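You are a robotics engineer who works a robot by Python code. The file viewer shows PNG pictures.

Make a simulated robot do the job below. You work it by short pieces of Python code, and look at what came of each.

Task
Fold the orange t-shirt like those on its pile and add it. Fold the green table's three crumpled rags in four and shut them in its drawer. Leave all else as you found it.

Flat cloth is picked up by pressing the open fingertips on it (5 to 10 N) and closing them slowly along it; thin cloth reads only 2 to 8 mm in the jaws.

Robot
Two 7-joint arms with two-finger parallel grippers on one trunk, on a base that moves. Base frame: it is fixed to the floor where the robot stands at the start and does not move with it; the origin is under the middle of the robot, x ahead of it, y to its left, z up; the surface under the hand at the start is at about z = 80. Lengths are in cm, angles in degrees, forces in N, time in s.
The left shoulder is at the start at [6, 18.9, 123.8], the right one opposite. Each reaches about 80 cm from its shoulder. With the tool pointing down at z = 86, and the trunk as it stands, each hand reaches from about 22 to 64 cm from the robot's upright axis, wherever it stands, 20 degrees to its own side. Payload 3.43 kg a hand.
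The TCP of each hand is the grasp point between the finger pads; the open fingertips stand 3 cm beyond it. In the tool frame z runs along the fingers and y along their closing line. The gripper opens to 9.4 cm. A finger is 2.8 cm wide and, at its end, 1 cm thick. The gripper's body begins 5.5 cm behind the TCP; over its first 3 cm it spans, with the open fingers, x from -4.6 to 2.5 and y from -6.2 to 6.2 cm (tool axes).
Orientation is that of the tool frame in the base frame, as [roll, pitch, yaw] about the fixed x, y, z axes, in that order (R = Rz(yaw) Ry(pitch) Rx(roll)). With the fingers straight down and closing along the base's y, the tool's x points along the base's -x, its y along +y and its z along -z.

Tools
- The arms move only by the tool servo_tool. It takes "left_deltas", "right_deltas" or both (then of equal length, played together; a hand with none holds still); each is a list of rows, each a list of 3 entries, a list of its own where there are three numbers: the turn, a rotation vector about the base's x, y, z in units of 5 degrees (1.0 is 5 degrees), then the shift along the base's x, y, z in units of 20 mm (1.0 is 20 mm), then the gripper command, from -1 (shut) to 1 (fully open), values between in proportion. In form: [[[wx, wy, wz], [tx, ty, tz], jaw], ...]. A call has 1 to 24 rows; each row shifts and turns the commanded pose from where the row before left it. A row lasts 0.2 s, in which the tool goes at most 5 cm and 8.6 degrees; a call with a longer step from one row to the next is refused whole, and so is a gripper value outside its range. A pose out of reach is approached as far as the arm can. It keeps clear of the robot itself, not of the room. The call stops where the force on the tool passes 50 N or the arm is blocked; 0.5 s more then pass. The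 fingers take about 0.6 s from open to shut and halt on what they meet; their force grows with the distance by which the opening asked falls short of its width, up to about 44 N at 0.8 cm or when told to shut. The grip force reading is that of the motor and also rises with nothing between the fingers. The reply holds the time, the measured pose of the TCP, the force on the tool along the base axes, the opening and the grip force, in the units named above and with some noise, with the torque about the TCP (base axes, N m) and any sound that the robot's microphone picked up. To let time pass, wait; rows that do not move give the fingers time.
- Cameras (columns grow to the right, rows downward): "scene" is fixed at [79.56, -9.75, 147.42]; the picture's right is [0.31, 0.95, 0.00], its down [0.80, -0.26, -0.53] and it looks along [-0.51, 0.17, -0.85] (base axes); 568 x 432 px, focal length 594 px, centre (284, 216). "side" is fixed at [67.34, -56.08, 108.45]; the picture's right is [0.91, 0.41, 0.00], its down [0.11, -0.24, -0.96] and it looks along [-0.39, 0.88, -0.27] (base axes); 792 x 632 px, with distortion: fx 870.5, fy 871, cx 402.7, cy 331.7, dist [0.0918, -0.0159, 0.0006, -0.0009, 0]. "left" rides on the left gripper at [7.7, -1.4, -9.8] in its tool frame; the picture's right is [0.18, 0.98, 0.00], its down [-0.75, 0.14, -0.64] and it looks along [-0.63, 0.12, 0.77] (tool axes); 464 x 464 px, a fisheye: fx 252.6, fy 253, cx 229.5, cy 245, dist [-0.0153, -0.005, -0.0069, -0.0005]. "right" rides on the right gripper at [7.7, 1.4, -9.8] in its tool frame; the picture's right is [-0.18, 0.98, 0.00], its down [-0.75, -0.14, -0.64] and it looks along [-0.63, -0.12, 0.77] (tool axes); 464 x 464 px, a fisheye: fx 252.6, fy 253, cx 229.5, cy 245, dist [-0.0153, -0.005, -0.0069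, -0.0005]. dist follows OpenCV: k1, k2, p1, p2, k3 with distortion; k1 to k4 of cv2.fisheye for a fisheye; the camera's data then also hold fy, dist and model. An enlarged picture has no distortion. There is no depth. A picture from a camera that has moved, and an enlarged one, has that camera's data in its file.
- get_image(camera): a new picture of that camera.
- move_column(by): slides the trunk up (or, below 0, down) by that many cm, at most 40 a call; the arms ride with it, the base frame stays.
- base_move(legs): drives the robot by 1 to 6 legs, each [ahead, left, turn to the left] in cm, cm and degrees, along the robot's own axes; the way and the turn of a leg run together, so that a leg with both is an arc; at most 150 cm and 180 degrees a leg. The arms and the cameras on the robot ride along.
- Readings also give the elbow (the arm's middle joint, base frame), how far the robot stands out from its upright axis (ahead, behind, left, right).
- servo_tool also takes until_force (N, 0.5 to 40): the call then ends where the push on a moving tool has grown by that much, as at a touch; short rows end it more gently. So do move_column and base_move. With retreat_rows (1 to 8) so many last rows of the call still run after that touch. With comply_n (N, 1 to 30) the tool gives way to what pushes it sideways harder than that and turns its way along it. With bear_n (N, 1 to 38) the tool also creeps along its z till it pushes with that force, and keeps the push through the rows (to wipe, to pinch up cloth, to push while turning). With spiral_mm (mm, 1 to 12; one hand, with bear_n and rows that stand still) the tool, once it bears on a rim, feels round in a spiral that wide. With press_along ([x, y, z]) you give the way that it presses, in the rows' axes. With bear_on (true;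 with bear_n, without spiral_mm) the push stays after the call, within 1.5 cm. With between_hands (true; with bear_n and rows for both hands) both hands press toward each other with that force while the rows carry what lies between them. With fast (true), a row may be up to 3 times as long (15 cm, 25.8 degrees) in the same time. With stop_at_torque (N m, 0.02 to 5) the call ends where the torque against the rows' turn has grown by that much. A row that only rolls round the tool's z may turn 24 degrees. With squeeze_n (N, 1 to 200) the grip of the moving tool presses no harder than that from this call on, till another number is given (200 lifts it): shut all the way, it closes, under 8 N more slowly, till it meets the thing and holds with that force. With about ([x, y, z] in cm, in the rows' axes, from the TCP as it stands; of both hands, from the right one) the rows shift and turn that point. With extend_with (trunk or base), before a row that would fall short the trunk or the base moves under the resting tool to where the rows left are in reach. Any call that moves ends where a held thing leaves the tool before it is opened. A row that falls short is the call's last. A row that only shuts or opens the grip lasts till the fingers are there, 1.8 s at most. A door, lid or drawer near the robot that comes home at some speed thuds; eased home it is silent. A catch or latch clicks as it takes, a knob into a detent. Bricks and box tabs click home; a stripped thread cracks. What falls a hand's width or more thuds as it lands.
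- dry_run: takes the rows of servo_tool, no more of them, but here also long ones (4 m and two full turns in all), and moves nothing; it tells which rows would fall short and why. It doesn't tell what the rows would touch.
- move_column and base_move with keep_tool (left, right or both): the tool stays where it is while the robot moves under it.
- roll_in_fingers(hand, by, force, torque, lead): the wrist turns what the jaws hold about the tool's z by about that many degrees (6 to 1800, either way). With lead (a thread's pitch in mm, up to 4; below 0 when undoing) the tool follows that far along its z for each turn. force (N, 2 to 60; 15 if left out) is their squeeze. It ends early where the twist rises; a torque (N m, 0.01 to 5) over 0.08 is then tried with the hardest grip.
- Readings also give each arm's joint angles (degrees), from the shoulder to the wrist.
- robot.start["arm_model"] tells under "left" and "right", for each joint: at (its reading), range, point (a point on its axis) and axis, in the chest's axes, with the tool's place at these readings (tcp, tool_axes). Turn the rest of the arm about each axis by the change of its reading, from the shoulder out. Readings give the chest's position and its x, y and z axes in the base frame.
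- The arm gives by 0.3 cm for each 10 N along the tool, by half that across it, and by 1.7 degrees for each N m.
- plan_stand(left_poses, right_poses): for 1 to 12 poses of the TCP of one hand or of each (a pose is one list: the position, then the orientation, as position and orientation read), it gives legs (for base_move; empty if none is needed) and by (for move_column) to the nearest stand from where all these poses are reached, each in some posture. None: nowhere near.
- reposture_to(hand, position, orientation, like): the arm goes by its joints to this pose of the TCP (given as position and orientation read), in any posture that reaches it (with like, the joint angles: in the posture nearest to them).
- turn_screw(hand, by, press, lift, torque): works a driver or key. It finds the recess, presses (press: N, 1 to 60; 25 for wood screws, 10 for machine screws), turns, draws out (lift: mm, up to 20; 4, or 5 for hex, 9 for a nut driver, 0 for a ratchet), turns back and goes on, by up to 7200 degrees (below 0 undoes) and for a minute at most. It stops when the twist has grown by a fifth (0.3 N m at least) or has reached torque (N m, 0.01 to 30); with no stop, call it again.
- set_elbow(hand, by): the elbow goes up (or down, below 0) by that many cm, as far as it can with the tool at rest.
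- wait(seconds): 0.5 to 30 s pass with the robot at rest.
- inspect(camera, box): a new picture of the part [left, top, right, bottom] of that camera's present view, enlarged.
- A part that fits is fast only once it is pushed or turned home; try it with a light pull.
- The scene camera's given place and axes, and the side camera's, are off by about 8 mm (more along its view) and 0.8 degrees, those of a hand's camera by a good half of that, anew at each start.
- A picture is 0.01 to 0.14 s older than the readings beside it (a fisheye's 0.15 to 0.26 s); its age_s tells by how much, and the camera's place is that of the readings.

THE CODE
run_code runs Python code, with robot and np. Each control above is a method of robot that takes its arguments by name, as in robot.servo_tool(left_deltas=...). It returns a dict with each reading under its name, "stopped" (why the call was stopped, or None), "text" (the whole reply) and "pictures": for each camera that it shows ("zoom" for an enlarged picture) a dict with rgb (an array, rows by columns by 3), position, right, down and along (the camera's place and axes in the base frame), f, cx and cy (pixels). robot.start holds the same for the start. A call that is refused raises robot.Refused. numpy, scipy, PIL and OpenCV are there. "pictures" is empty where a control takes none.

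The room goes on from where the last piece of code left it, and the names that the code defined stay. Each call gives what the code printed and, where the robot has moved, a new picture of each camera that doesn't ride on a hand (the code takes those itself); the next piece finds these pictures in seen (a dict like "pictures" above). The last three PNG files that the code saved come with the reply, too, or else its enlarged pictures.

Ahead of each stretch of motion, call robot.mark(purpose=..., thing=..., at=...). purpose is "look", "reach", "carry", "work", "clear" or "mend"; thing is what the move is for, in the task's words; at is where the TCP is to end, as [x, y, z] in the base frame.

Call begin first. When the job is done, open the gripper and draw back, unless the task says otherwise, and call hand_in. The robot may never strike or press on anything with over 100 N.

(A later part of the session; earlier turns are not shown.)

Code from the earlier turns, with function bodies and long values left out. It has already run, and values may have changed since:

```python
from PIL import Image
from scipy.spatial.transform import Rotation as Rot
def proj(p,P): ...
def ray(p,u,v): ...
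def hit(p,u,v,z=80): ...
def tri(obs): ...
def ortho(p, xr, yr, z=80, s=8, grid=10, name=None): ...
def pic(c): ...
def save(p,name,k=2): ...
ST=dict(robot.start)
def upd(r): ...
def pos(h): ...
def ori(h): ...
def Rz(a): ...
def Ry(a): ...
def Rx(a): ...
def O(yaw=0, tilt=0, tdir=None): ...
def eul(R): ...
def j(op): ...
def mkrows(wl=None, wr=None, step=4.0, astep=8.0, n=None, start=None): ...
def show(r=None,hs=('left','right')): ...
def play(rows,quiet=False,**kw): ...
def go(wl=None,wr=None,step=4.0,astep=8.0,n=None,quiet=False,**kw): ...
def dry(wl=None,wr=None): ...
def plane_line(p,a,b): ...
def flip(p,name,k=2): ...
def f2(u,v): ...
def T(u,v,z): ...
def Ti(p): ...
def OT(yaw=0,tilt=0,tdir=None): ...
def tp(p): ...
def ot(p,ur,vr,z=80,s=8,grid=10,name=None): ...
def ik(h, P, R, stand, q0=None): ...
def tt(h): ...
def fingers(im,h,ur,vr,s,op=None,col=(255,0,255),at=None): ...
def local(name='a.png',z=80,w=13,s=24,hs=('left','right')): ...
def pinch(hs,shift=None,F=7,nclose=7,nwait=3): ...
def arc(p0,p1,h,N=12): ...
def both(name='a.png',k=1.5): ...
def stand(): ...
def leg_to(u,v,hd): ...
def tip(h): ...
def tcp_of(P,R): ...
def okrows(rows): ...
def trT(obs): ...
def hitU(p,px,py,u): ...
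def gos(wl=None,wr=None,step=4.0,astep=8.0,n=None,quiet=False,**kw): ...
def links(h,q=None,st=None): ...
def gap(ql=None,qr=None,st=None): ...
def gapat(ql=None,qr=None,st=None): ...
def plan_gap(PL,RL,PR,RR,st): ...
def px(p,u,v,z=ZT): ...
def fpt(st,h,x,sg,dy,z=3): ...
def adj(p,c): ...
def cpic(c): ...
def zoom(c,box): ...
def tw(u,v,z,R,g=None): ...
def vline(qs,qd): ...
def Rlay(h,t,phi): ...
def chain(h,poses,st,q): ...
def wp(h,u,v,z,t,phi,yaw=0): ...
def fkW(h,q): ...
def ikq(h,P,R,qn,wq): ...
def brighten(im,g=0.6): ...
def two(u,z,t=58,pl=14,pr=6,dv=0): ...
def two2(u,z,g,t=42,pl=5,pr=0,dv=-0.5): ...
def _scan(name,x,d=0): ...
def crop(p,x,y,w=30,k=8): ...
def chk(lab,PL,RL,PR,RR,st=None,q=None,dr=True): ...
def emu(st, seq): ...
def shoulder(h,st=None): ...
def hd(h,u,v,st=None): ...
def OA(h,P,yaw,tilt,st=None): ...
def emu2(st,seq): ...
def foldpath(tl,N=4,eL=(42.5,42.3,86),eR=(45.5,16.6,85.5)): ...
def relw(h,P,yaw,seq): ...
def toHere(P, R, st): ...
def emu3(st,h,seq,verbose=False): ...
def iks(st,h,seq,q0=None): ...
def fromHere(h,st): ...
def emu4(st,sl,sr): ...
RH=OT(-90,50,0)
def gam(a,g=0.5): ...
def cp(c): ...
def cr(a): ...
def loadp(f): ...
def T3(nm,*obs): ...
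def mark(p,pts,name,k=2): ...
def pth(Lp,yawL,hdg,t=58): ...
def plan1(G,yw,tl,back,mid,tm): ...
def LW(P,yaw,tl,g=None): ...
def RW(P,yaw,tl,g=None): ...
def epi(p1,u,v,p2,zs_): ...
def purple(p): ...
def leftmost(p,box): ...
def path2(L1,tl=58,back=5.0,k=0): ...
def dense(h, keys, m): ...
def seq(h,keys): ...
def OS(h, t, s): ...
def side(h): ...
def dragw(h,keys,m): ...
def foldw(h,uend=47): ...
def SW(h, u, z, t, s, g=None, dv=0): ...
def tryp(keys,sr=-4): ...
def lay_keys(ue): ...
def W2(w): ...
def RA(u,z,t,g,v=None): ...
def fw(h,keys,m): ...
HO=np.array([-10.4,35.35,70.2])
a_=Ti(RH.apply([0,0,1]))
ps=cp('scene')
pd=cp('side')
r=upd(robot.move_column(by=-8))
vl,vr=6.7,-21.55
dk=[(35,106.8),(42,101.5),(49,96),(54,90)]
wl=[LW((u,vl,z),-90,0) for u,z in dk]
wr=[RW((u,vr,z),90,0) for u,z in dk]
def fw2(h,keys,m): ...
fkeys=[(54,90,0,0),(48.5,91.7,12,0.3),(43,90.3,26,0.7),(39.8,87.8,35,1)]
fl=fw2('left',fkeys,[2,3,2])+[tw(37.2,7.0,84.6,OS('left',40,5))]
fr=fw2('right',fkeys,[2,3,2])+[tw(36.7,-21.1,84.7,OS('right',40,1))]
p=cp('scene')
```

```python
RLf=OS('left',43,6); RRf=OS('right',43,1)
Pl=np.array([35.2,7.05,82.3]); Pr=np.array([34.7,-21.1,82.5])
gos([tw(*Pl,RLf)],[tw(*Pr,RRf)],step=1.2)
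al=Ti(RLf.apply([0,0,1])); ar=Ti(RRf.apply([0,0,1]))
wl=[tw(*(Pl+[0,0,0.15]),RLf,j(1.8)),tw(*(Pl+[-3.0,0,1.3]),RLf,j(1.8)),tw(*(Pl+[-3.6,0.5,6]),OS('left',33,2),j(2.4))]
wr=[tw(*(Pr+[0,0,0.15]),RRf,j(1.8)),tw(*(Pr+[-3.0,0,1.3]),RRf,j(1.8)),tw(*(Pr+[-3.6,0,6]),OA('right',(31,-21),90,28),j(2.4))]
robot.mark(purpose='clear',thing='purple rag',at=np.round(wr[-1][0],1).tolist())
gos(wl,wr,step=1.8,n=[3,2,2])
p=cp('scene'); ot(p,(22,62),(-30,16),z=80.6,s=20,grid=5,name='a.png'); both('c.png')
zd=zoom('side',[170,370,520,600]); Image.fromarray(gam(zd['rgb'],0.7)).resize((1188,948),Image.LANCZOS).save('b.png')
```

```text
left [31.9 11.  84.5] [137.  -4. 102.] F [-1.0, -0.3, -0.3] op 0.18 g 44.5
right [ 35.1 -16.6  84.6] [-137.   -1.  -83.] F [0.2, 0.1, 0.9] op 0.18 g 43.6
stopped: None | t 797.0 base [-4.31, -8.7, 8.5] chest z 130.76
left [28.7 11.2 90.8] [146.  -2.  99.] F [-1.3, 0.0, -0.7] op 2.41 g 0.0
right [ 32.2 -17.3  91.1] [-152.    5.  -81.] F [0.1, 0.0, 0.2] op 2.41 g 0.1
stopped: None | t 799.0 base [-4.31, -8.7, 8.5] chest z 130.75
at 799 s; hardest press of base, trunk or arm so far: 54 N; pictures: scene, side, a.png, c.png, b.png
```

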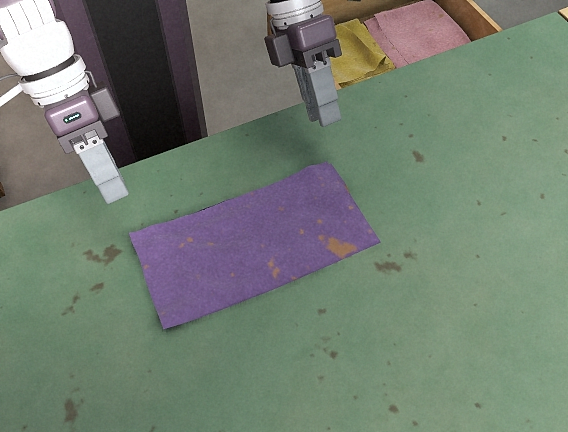

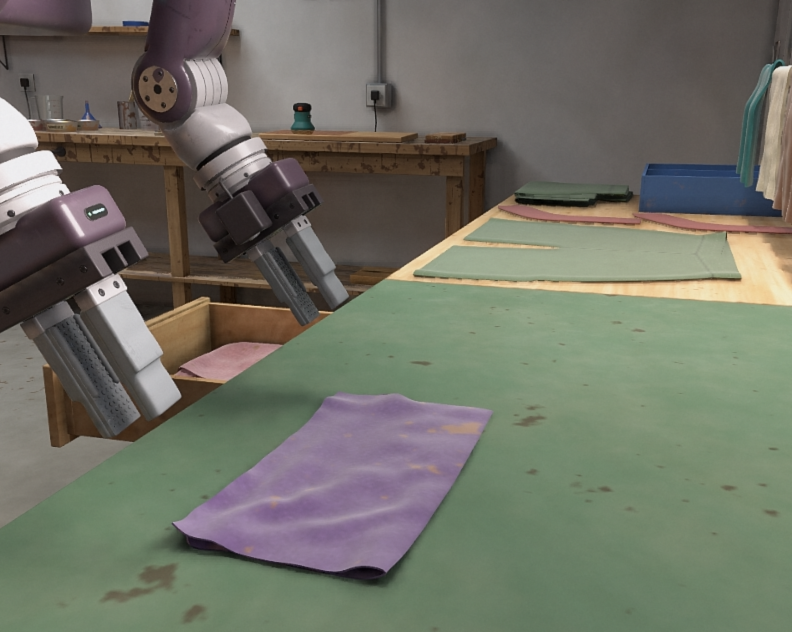

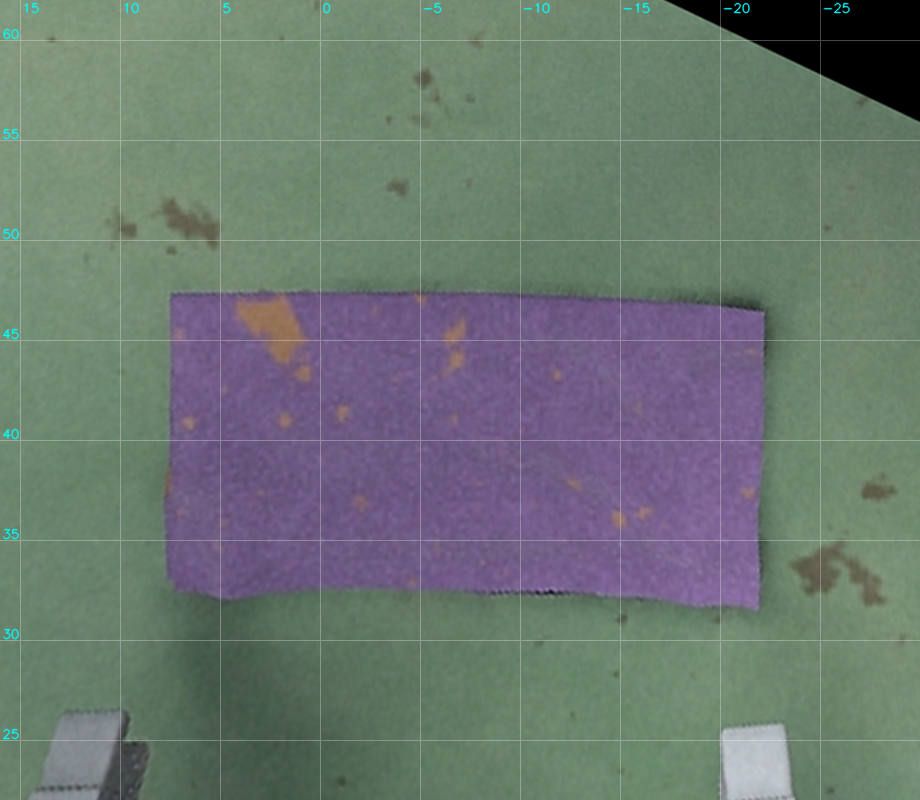

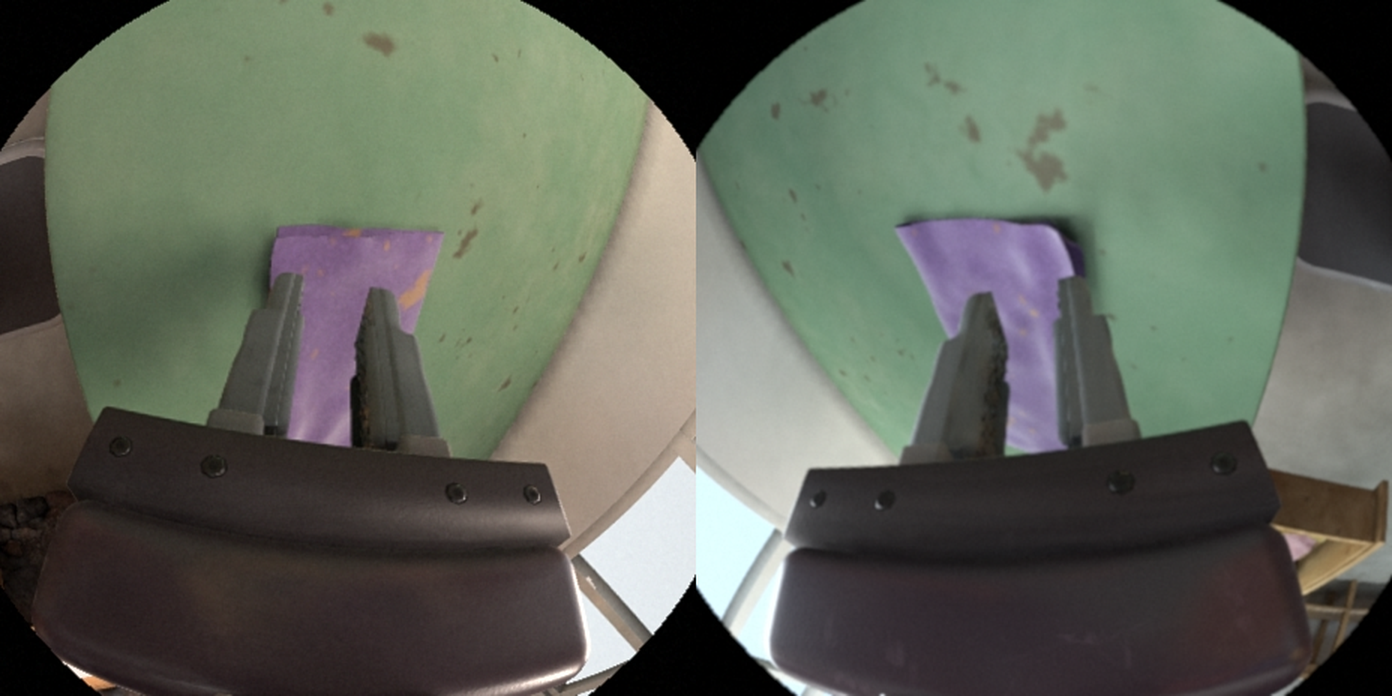

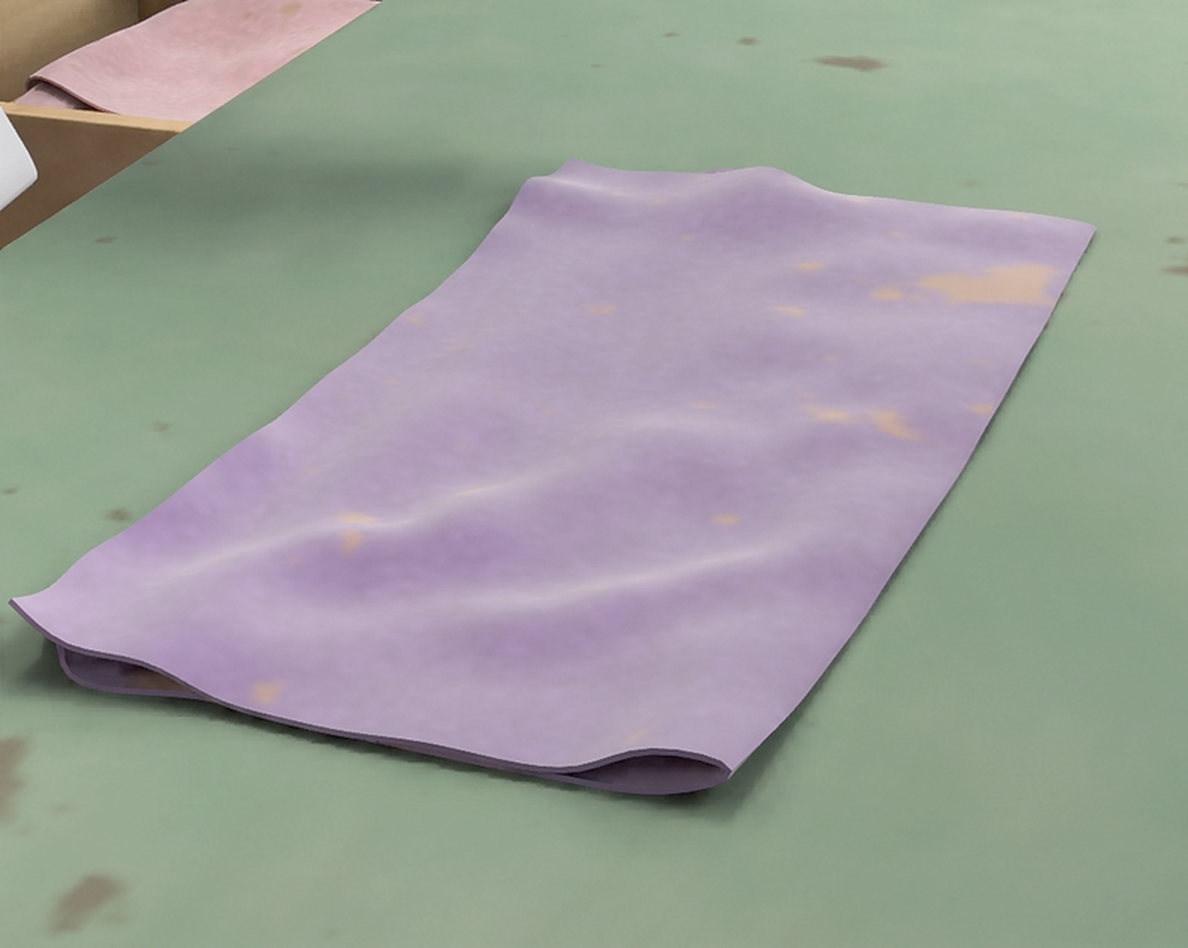

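```python
q0=[50,50,20,120,0,-15,0]
sq=[((39.8,-7.2,84),OT(0)),((39.8,-7.2,80.6),OT(0)),((40,-7,88),OT(0)),((41,-3,94),OT(5)),((38,16,94),OT(40)),((27,35,93),OT(72)),((15.5,43.5,92),OT(90)),((15.5,43.5,82),OT(90)),((7,43.5,75.7),OT(90)),((1,43.5,71),OT(90))]
for cz in (119,117,115):
    st=np.array([-5,-2,60,cz]); print(cz,[(e,q[3],q[5]) for e,q in iks(st,'right',sq,q0)])
sd=np.array([-5,-2,60,117.]); Pp,Rp=toHere(HO-a_*10+[0,0,1.0],RH,sd); print(Pp,stand(),leg_to(-5,-2,60))
```

```text
119 [(0.0, 125.0, -9.0), (0.0, 120.0, -12.0), (0.0, 126.0, -2.0), (0.0, 129.0, 10.0), (0.3, 118.0, 17.0), (0.0, 95.0, 33.0), (0.0, 80.0, 43.0), (0.0, 80.0, 35.0), (0.0, 72.0, 35.0), (0.0, 56.0, 41.0)]
117 [(0.0, 126.0, -6.0), (0.0, 122.0, -10.0), (0.0, 128.0, 1.0), (0.0, 129.0, 14.0), (0.3, 118.0, 21.0), (0.0, 86.0, 37.0), (0.4, 82.0, 43.0), (0.0, 82.0, 36.0), (0.0, 76.0, 36.0), (0.5, 64.0, 36.0)]
115 [(0.0, 128.0, -3.0), (0.0, 124.0, -8.0), (0.1, 129.0, 5.0), (0.0, 130.0, 18.0), (0.3, 119.0, 24.0), (0.0, 90.0, 39.0), (0.0, 71.0, 49.0), (0.4, 46.0, 43.0), (0.0, 40.0, 43.0), (0.0, 44.0, 41.0)]
[19.8798673  22.36865559 91.3778761 ] [ -5.40870522  -8.06300241   1.         130.75      ] [3.585696006750685, 5.245323674921118, 59.0]
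at 799 s; hardest press of base, trunk or arm so far: 54 N; pictures: none, as the robot has not moved
```

```python
wl=[tw(28.5,13,90.5,OT(-105,36,-15),j(3)),tw(24.5,18.5,91.5,OT(-127,43,-37)),tw(*Pp,Rp)]
wr=[RW((34,-17.5,92.5),70,12,j(3.4)),RW((37.5,-11.5,96.5),35,0,j(4.2)),RW((39.8,-7.0,98.5),-1,0,j(4.6))]
robot.mark(purpose='reach',thing='purple rag',at=np.round(tcp_of(T(39.8,-7,81),OT(0)),1).tolist())
gos(wl,wr,step=3,astep=8)
r=upd(robot.base_move(legs=[leg_to(-5,-2,60)],keep_tool='right')); show(r); print(stand(),Ti(tip('left')),Ti(tip('right')),ST['right_joint angles'],gap())
print([l for l in r['text'].split('\n') if 'reach' in l or 'short' in l or 'bump' in l])
```

```text
right hand would fall short: row 8, 9 (row 8: joint 7 at its end (1 is at the shoulder); short by 1.6 cm and 7.0 degrees; another posture of the arm reaches the last pose; with extend_with the robot looks for a place from which the rows are in reach)
Traceback (most recent call last):
  File "code326", line 4, in <module>
    gos(wl,wr,step=3,astep=8)
    ~~~^^^^^^^^^^^^^^^^^^^^^^
  File "code42", line 5, in gos
    if not okrows(rows): raise RuntimeError('out of reach; not moved')
                         ^^^^^^^^^^^^^^^^^^^^^^^^^^^^^^^^^^^^^^^^^^^^^
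RuntimeError: out of reach; not moved
at 799 s; hardest press of base, trunk or arm so far: 54 N; pictures: scene, side
```

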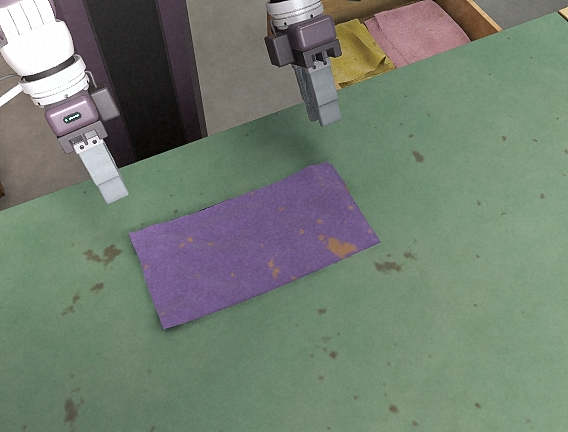

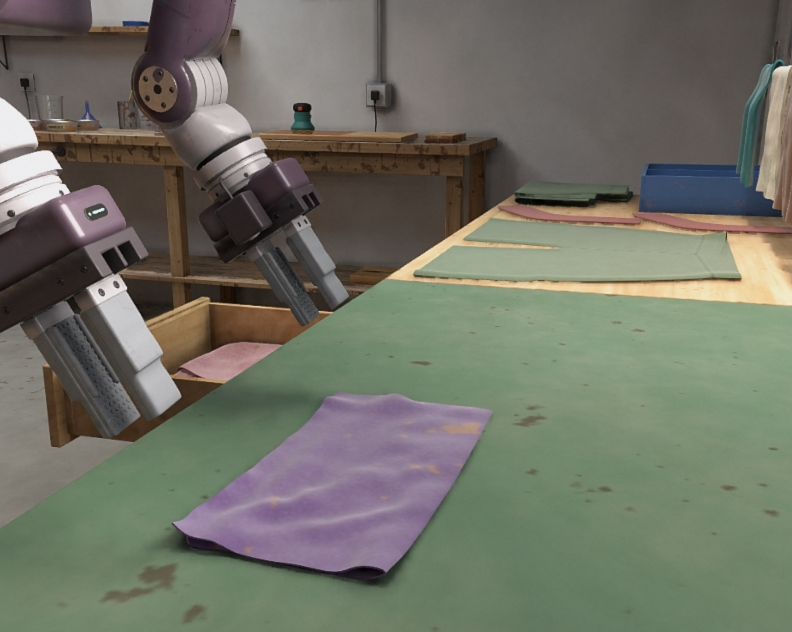

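```python
Rr=Ti(tip('right'))
wr=dense('right',[(*Rr,90,28),(32.5,-19.5,91.5,88,0)],4)+[RW((36.5,-13,95.5),45,0,j(4.0)),RW((39.8,-7.0,98.5),-1,0,j(4.6))]
L=Ti(tip('left')); R0=ori('left'); from scipy.spatial.transform import Slerp
S=Slerp([0,1],Rot.concatenate([R0,OT(-105,36,-15)])); Pm=np.array([28.5,13,90.5])
wl=[tw(*(L+(Pm-L)*k/4),S(k/4),j(3)) for k in range(1,5)]+[tw(24.5,18.5,91.5,OT(-127,43,-37)),tw(*Pp,Rp)]
robot.mark(purpose='reach',thing='purple rag',at=np.round(tcp_of(T(39.8,-7,81),OT(0)),1).tolist())
gos(wl,wr,step=3,astep=8)
r=upd(robot.base_move(legs=[leg_to(-5,-2,60)],keep_tool='right')); show(r); print(stand(),Ti(tip('left')),Ti(tip('right')),ST['right_joint angles'],gap())
print([l for l in r['text'].split('\n') if 'reach' in l or 'short' in l or 'bump' in l])
```

```text
left [15.4 26.6 93.3] [130.   0.  39.] F [-1.3, 0.4, -0.8] op 3.0 g 0.2
right [ 40.4  -1.8 101.5] [-180.   -0. -174.] F [-0.1, 0.0, -0.1] op 4.66 g 0.0
stopped: None | t 803.7 base [-4.31, -8.7, 8.5] chest z 130.74
left [-24.4  32.5  93.4] [130.   0.  98.] F [-1.1, -1.0, -0.7] op 3.0 g 0.0
right [ 40.4  -1.8 101.6] [ 180.   -0. -174.] F [-0.2, 0.1, -0.3] op 4.66 g 0.1
stopped: None | t 813.2 base [-4.61, -2.78, 67.5] chest z 130.76
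[ -4.93342363  -2.15449097  60.         130.76      ] [-17.67876261  35.41686576  91.46565111] [39.78466641 -7.04336382 98.58002285] [62.6, 29.3, 31.7, 121.9, -4.1, -2.8, 2.6] 37.8
[]
at 813 s; hardest press of base, trunk or arm so far: 54 N; pictures: scene, side
```

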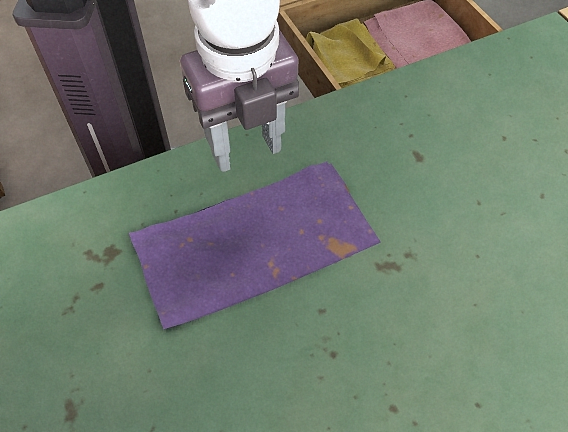

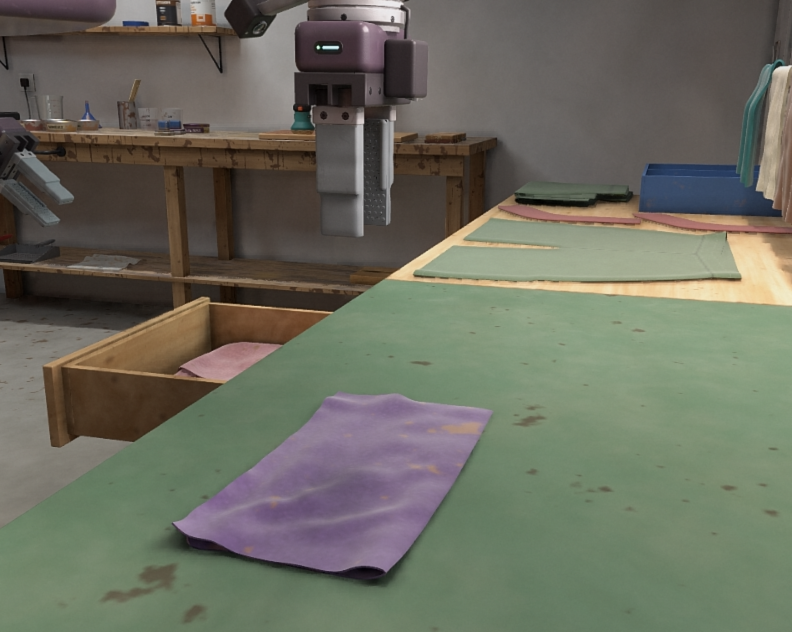

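```python
pl=pic('left')
r=upd(robot.move_column(by=-13.8)); show(r); print(stand(),Ti(tip('left')),Ti(tip('right')))
local('b.png',z=80.6,w=18,s=24,hs=('right',)); p=cp('scene'); ot(p,(22,62),(-30,16),z=80.6,s=20,grid=5,name='a.png')
ot(pl,(-16,30),(14,58),z=69.5,s=18,grid=5,name='c.png')
```

```text
left [-24.4  32.5  79.6] [130.   0.  98.] F [-1.0, -1.0, -0.4] op 3.0 g 0.1
right [40.4 -1.8 87.8] [ 180.   -0. -174.] F [-0.2, -0.1, -0.1] op 4.66 g 0.1
stopped: None | t 815.4 base [-4.62, -2.78, 67.5] chest z 117.22
[ -4.94333807  -2.15318571  60.         117.22      ] [-17.6675429   35.42547495  77.67565111] [39.79458086 -7.04466908 84.85002285]
at 815 s; hardest press of base, trunk or arm so far: 54 N; pictures: scene, side, b.png, a.png, c.png
```

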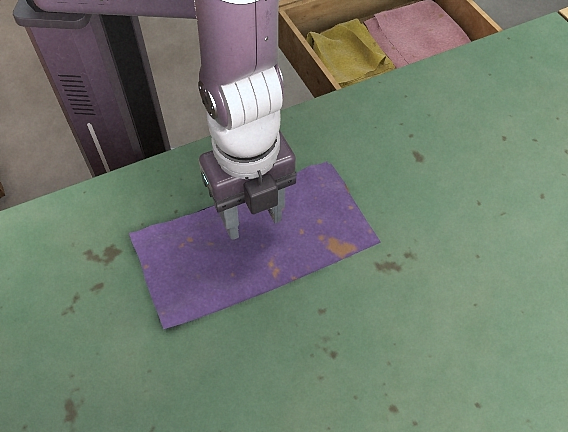

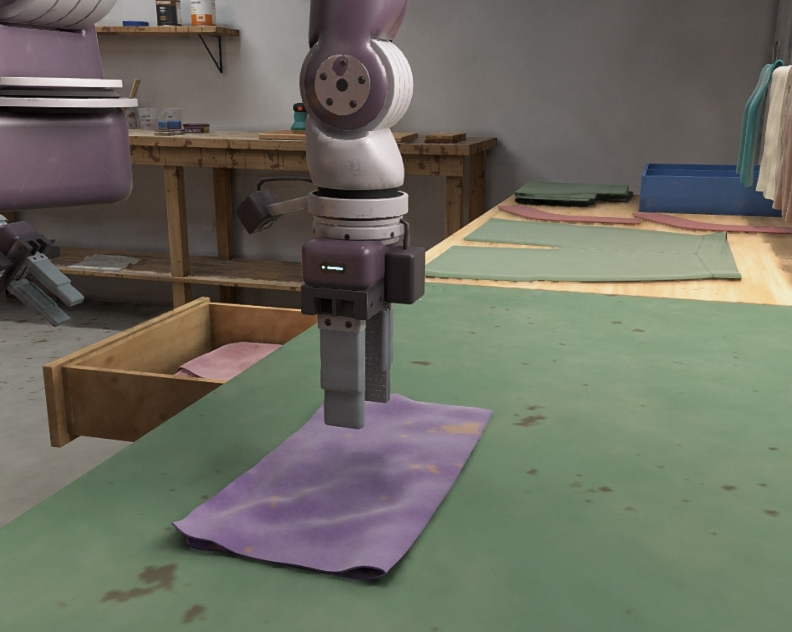

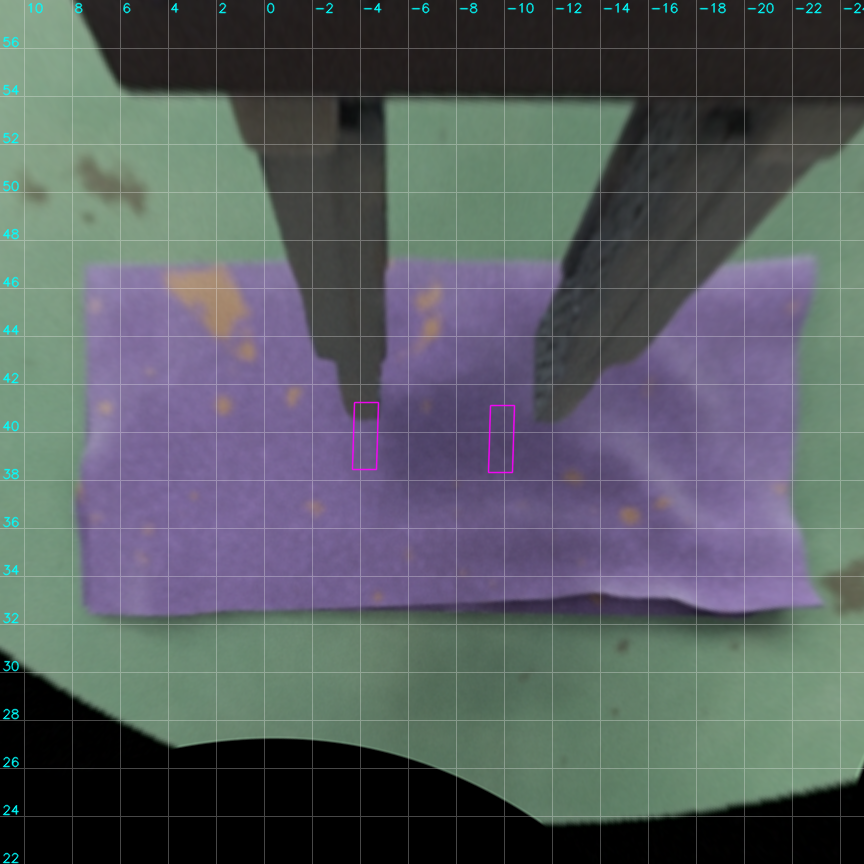

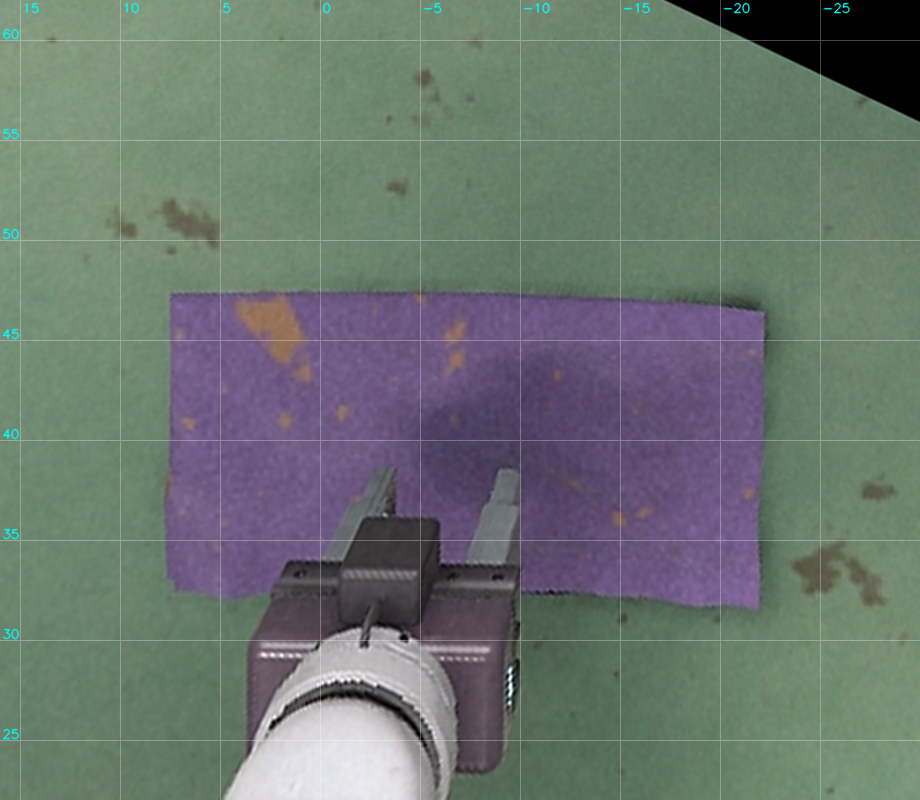

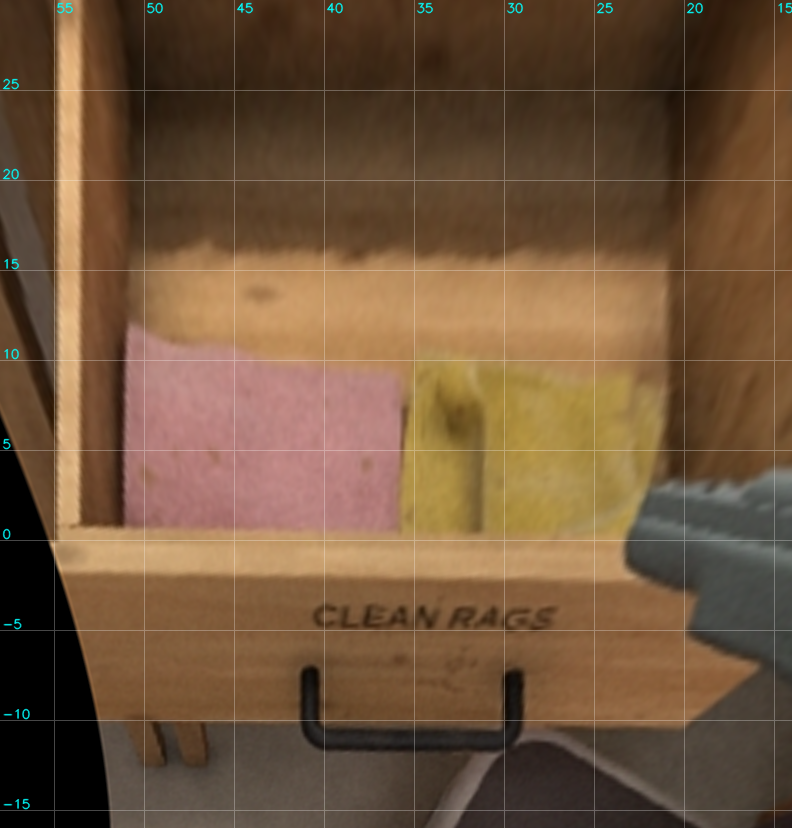

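```python
vd=43.2
def transfer():
    return [RW((40.3,-6,91),0,0),RW((41,-2,94.6),6,0),RW((39,14,95),36,0),RW((30,31,94.5),66,0),RW((19,41.5,94),87,0),RW((15.5,vd,90),90,0),RW((15.5,vd,82),90,0)]
def laydown():
    return [tw(14,vd,79.9,OT(90,3,0)),tw(10.5,vd,78.3,OT(90,6,0)),tw(6.5,vd,75.9,OT(90,9,0)),tw(3.2,vd,73.2,OT(90,12,0)),tw(1.5,vd,72,OT(90,12,0))]
print(okrows(mkrows(None,transfer()+laydown(),4,8)))
robot.mark(purpose='work',thing='purple rag',at=np.round(tcp_of(T(39.85,-6.9,80.7),OT(0)),1).tolist())
gos(None,[RW((39.85,-6.9,82),-1,0),RW((39.85,-6.9,81.0),-1,0)],step=1.5,n=[2,1])
pinch(('right',),F=7,nclose=7,nwait=3); print(Ti(tip('right')))
zd=zoom('side',[230,380,470,540]); Image.fromarray(gam(zd['rgb'],0.7)).resize((1188,948),Image.LANCZOS).save('a.png')
zr=zoom('right',[120,60,320,250]); Image.fromarray(gam(zr['rgb'],0.7)).resize((928,928),Image.LANCZOS).save('b.png')
```

```text
True
right [40.3 -1.6 83.9] [ 180.   -0. -174.] F [-0.2, -0.1, -0.1] op 4.66 g 0.0
stopped: None | t 817.2 base [-4.62, -2.78, 67.5] chest z 117.22
right [40.3 -1.5 83.5] [-180.    0. -173.] F [0.3, -0.6, 7.2] op 0.78 g 9.2
stopped: None | t 824.5 base [-4.61, -2.78, 67.5] chest z 117.23
[39.76778225 -6.77142437 80.52007768]
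at 825 s; hardest press of base, trunk or arm so far: 54 N; pictures: scene, side, a.png, b.png
```

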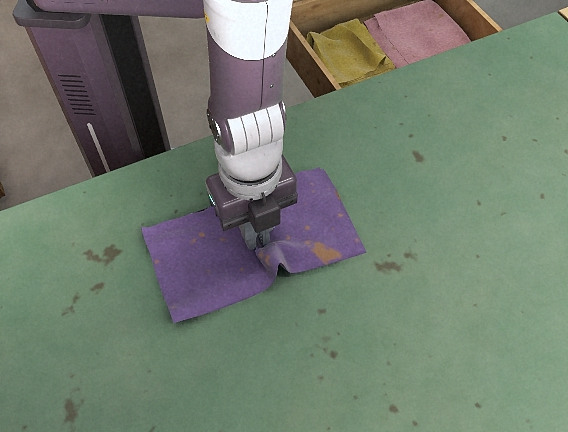

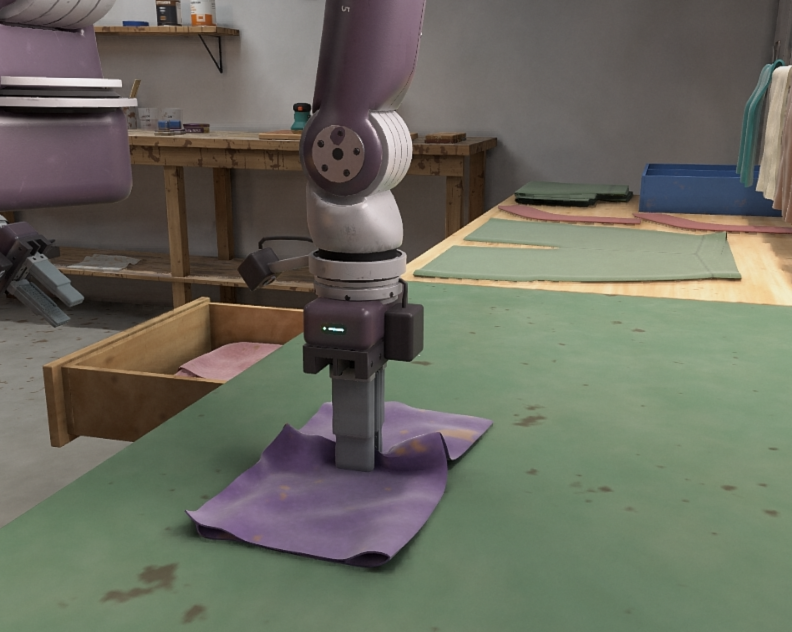

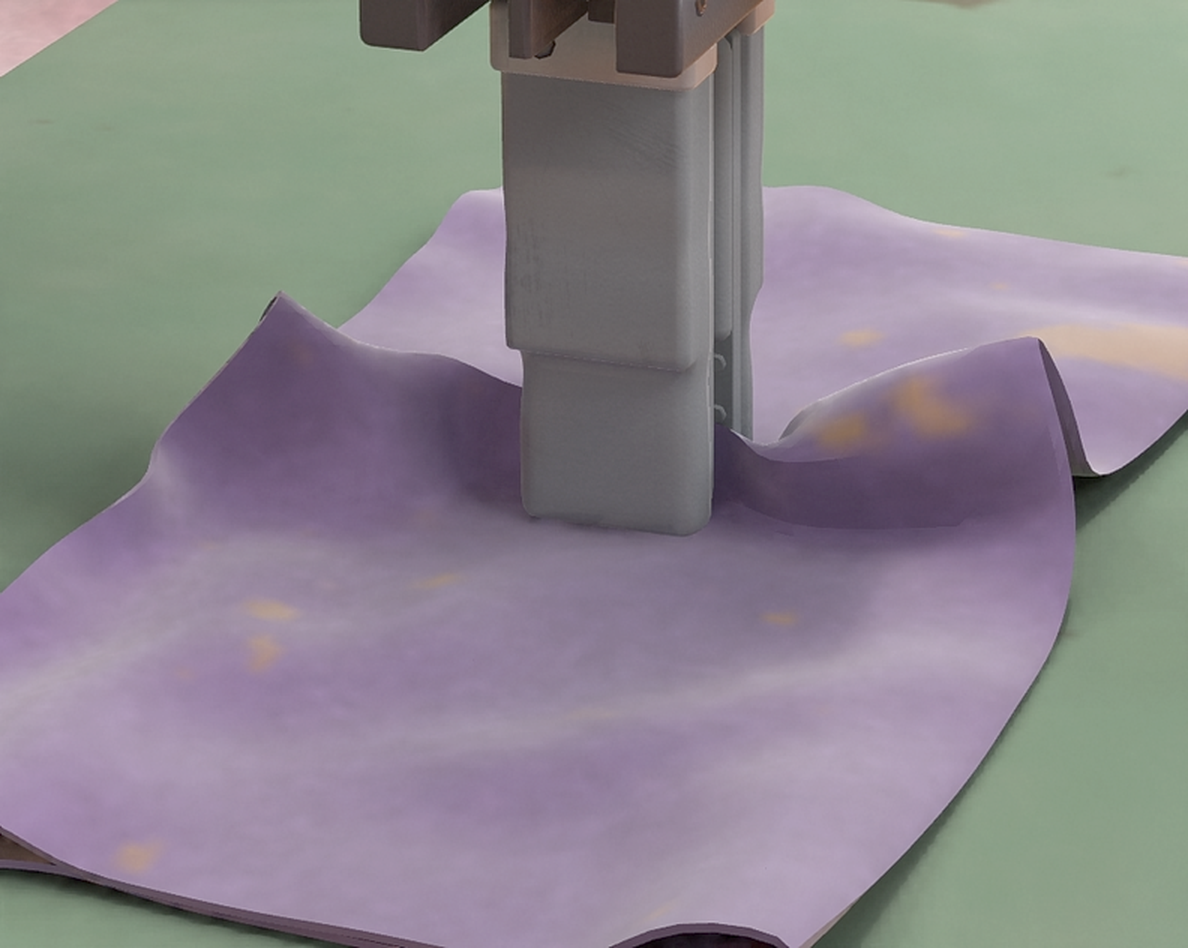

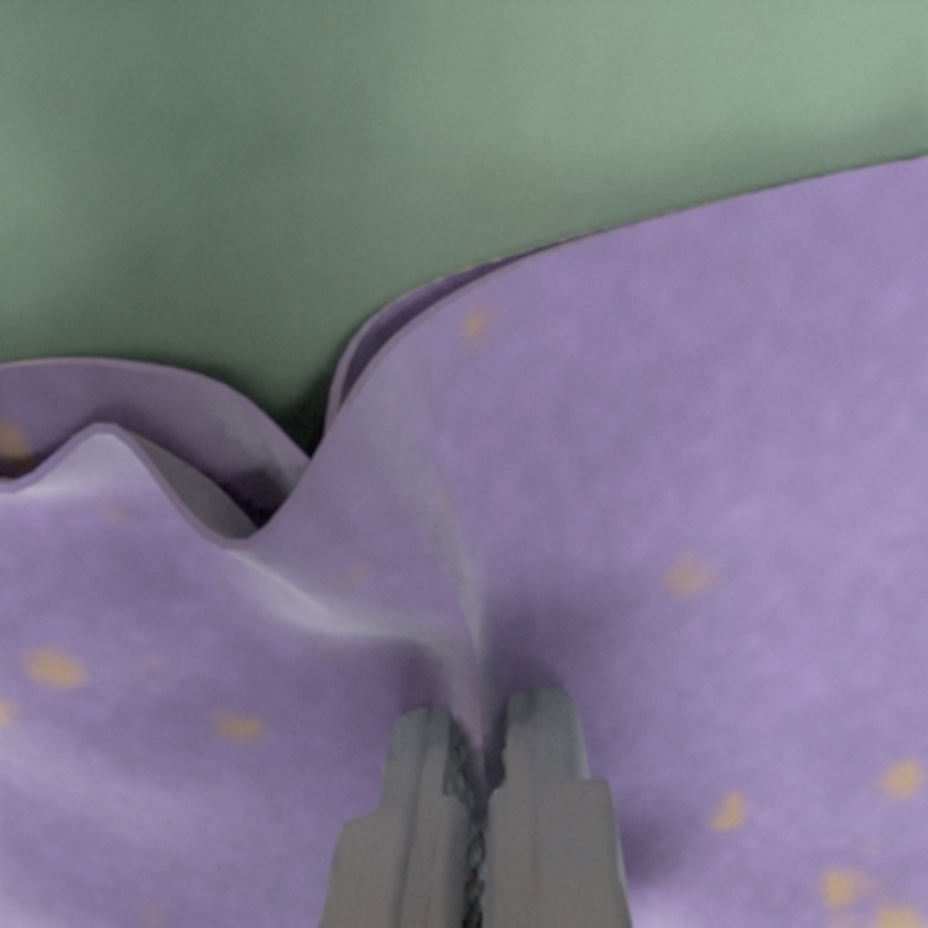

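```python
r=play({'right':[[[0,0,0],[0,0,0],-1.]]*3})
print([l for l in r['text'].split('\n') if 'right' in l and ('open' in l or 'grasp' in l or 'press' in l)])
zr=zoom('right',[120,60,320,250]); Image.fromarray(gam(zr['rgb'],0.7)).resize((928,928),Image.LANCZOS).save('b.png')
```

```text
right [40.3 -1.5 83.5] [-180.    0. -173.] F [0.4, -0.5, 7.4] op 0.78 g 9.0
stopped: None | t 825.2 base [-4.61, -2.78, 67.5] chest z 117.23
['right_opening: 0.78', 'right_grasp_force: 9.0']
at 825 s; hardest press of base, trunk or arm so far: 54 N; pictures: scene, side, b.png
```

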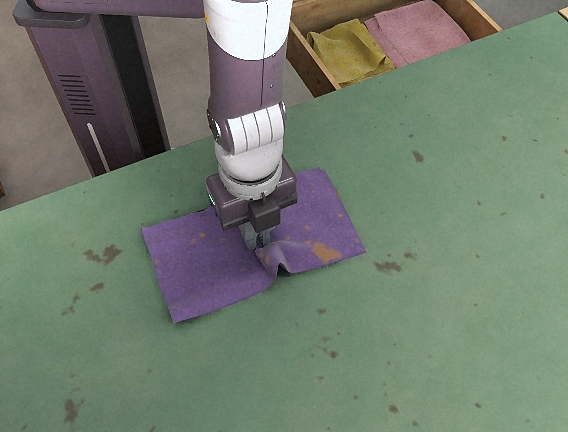

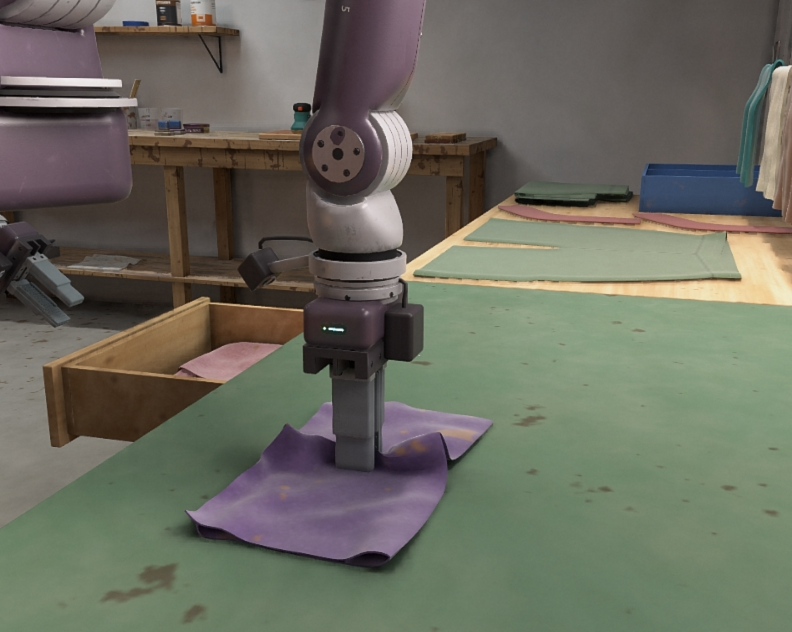

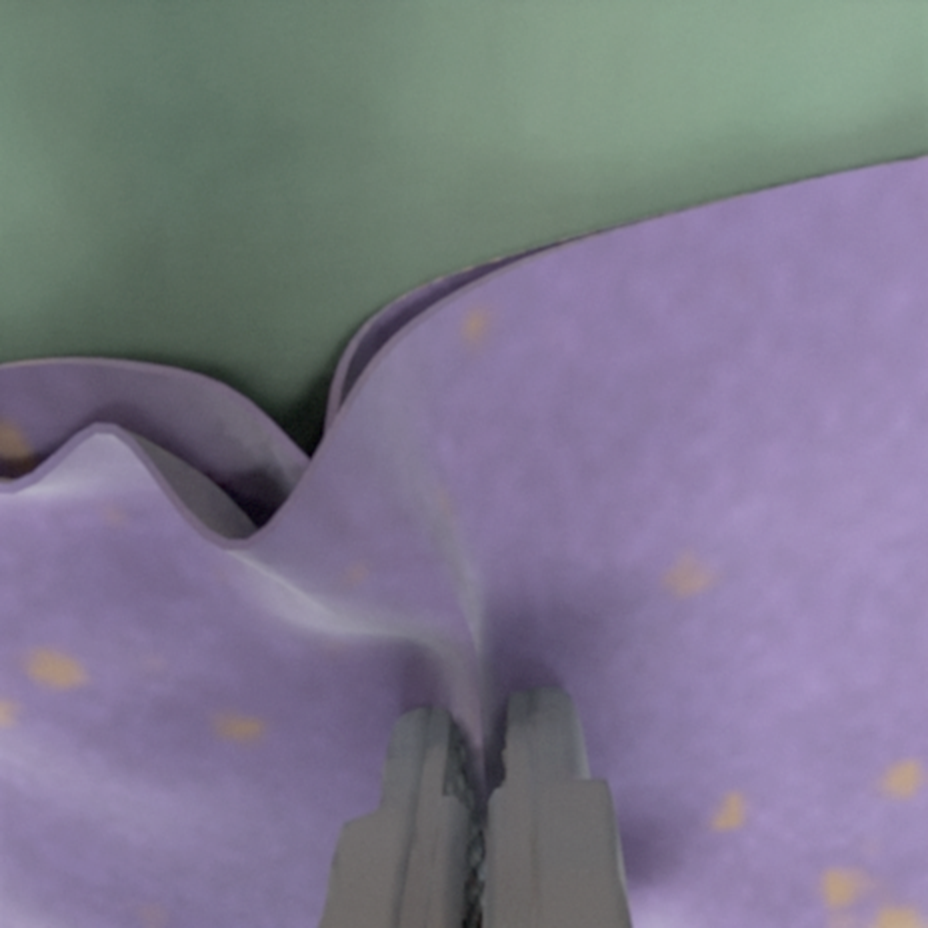

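```python
r=play({'right':[[[0,0,0],[0,0,0],j(1.4)]]*2+[[[0,0,0],[0,0,0],-1.]]*4})
zd=zoom('side',[230,380,470,540]); Image.fromarray(gam(zd['rgb'],0.7)).resize((1188,948),Image.LANCZOS).save('a.png')
zr=zoom('right',[120,60,320,250]); Image.fromarray(gam(zr['rgb'],0.7)).resize((928,928),Image.LANCZOS).save('b.png')
```

```text
right [40.2 -1.5 83.7] [-180.    0. -173.] F [0.0, 0.0, 0.7] op 0.48 g 6.6
stopped: None | t 832.8 base [-4.61, -2.78, 67.5] chest z 117.23
at 833 s; hardest press of base, trunk or arm so far: 54 N; pictures: scene, side, a.png, b.png
```

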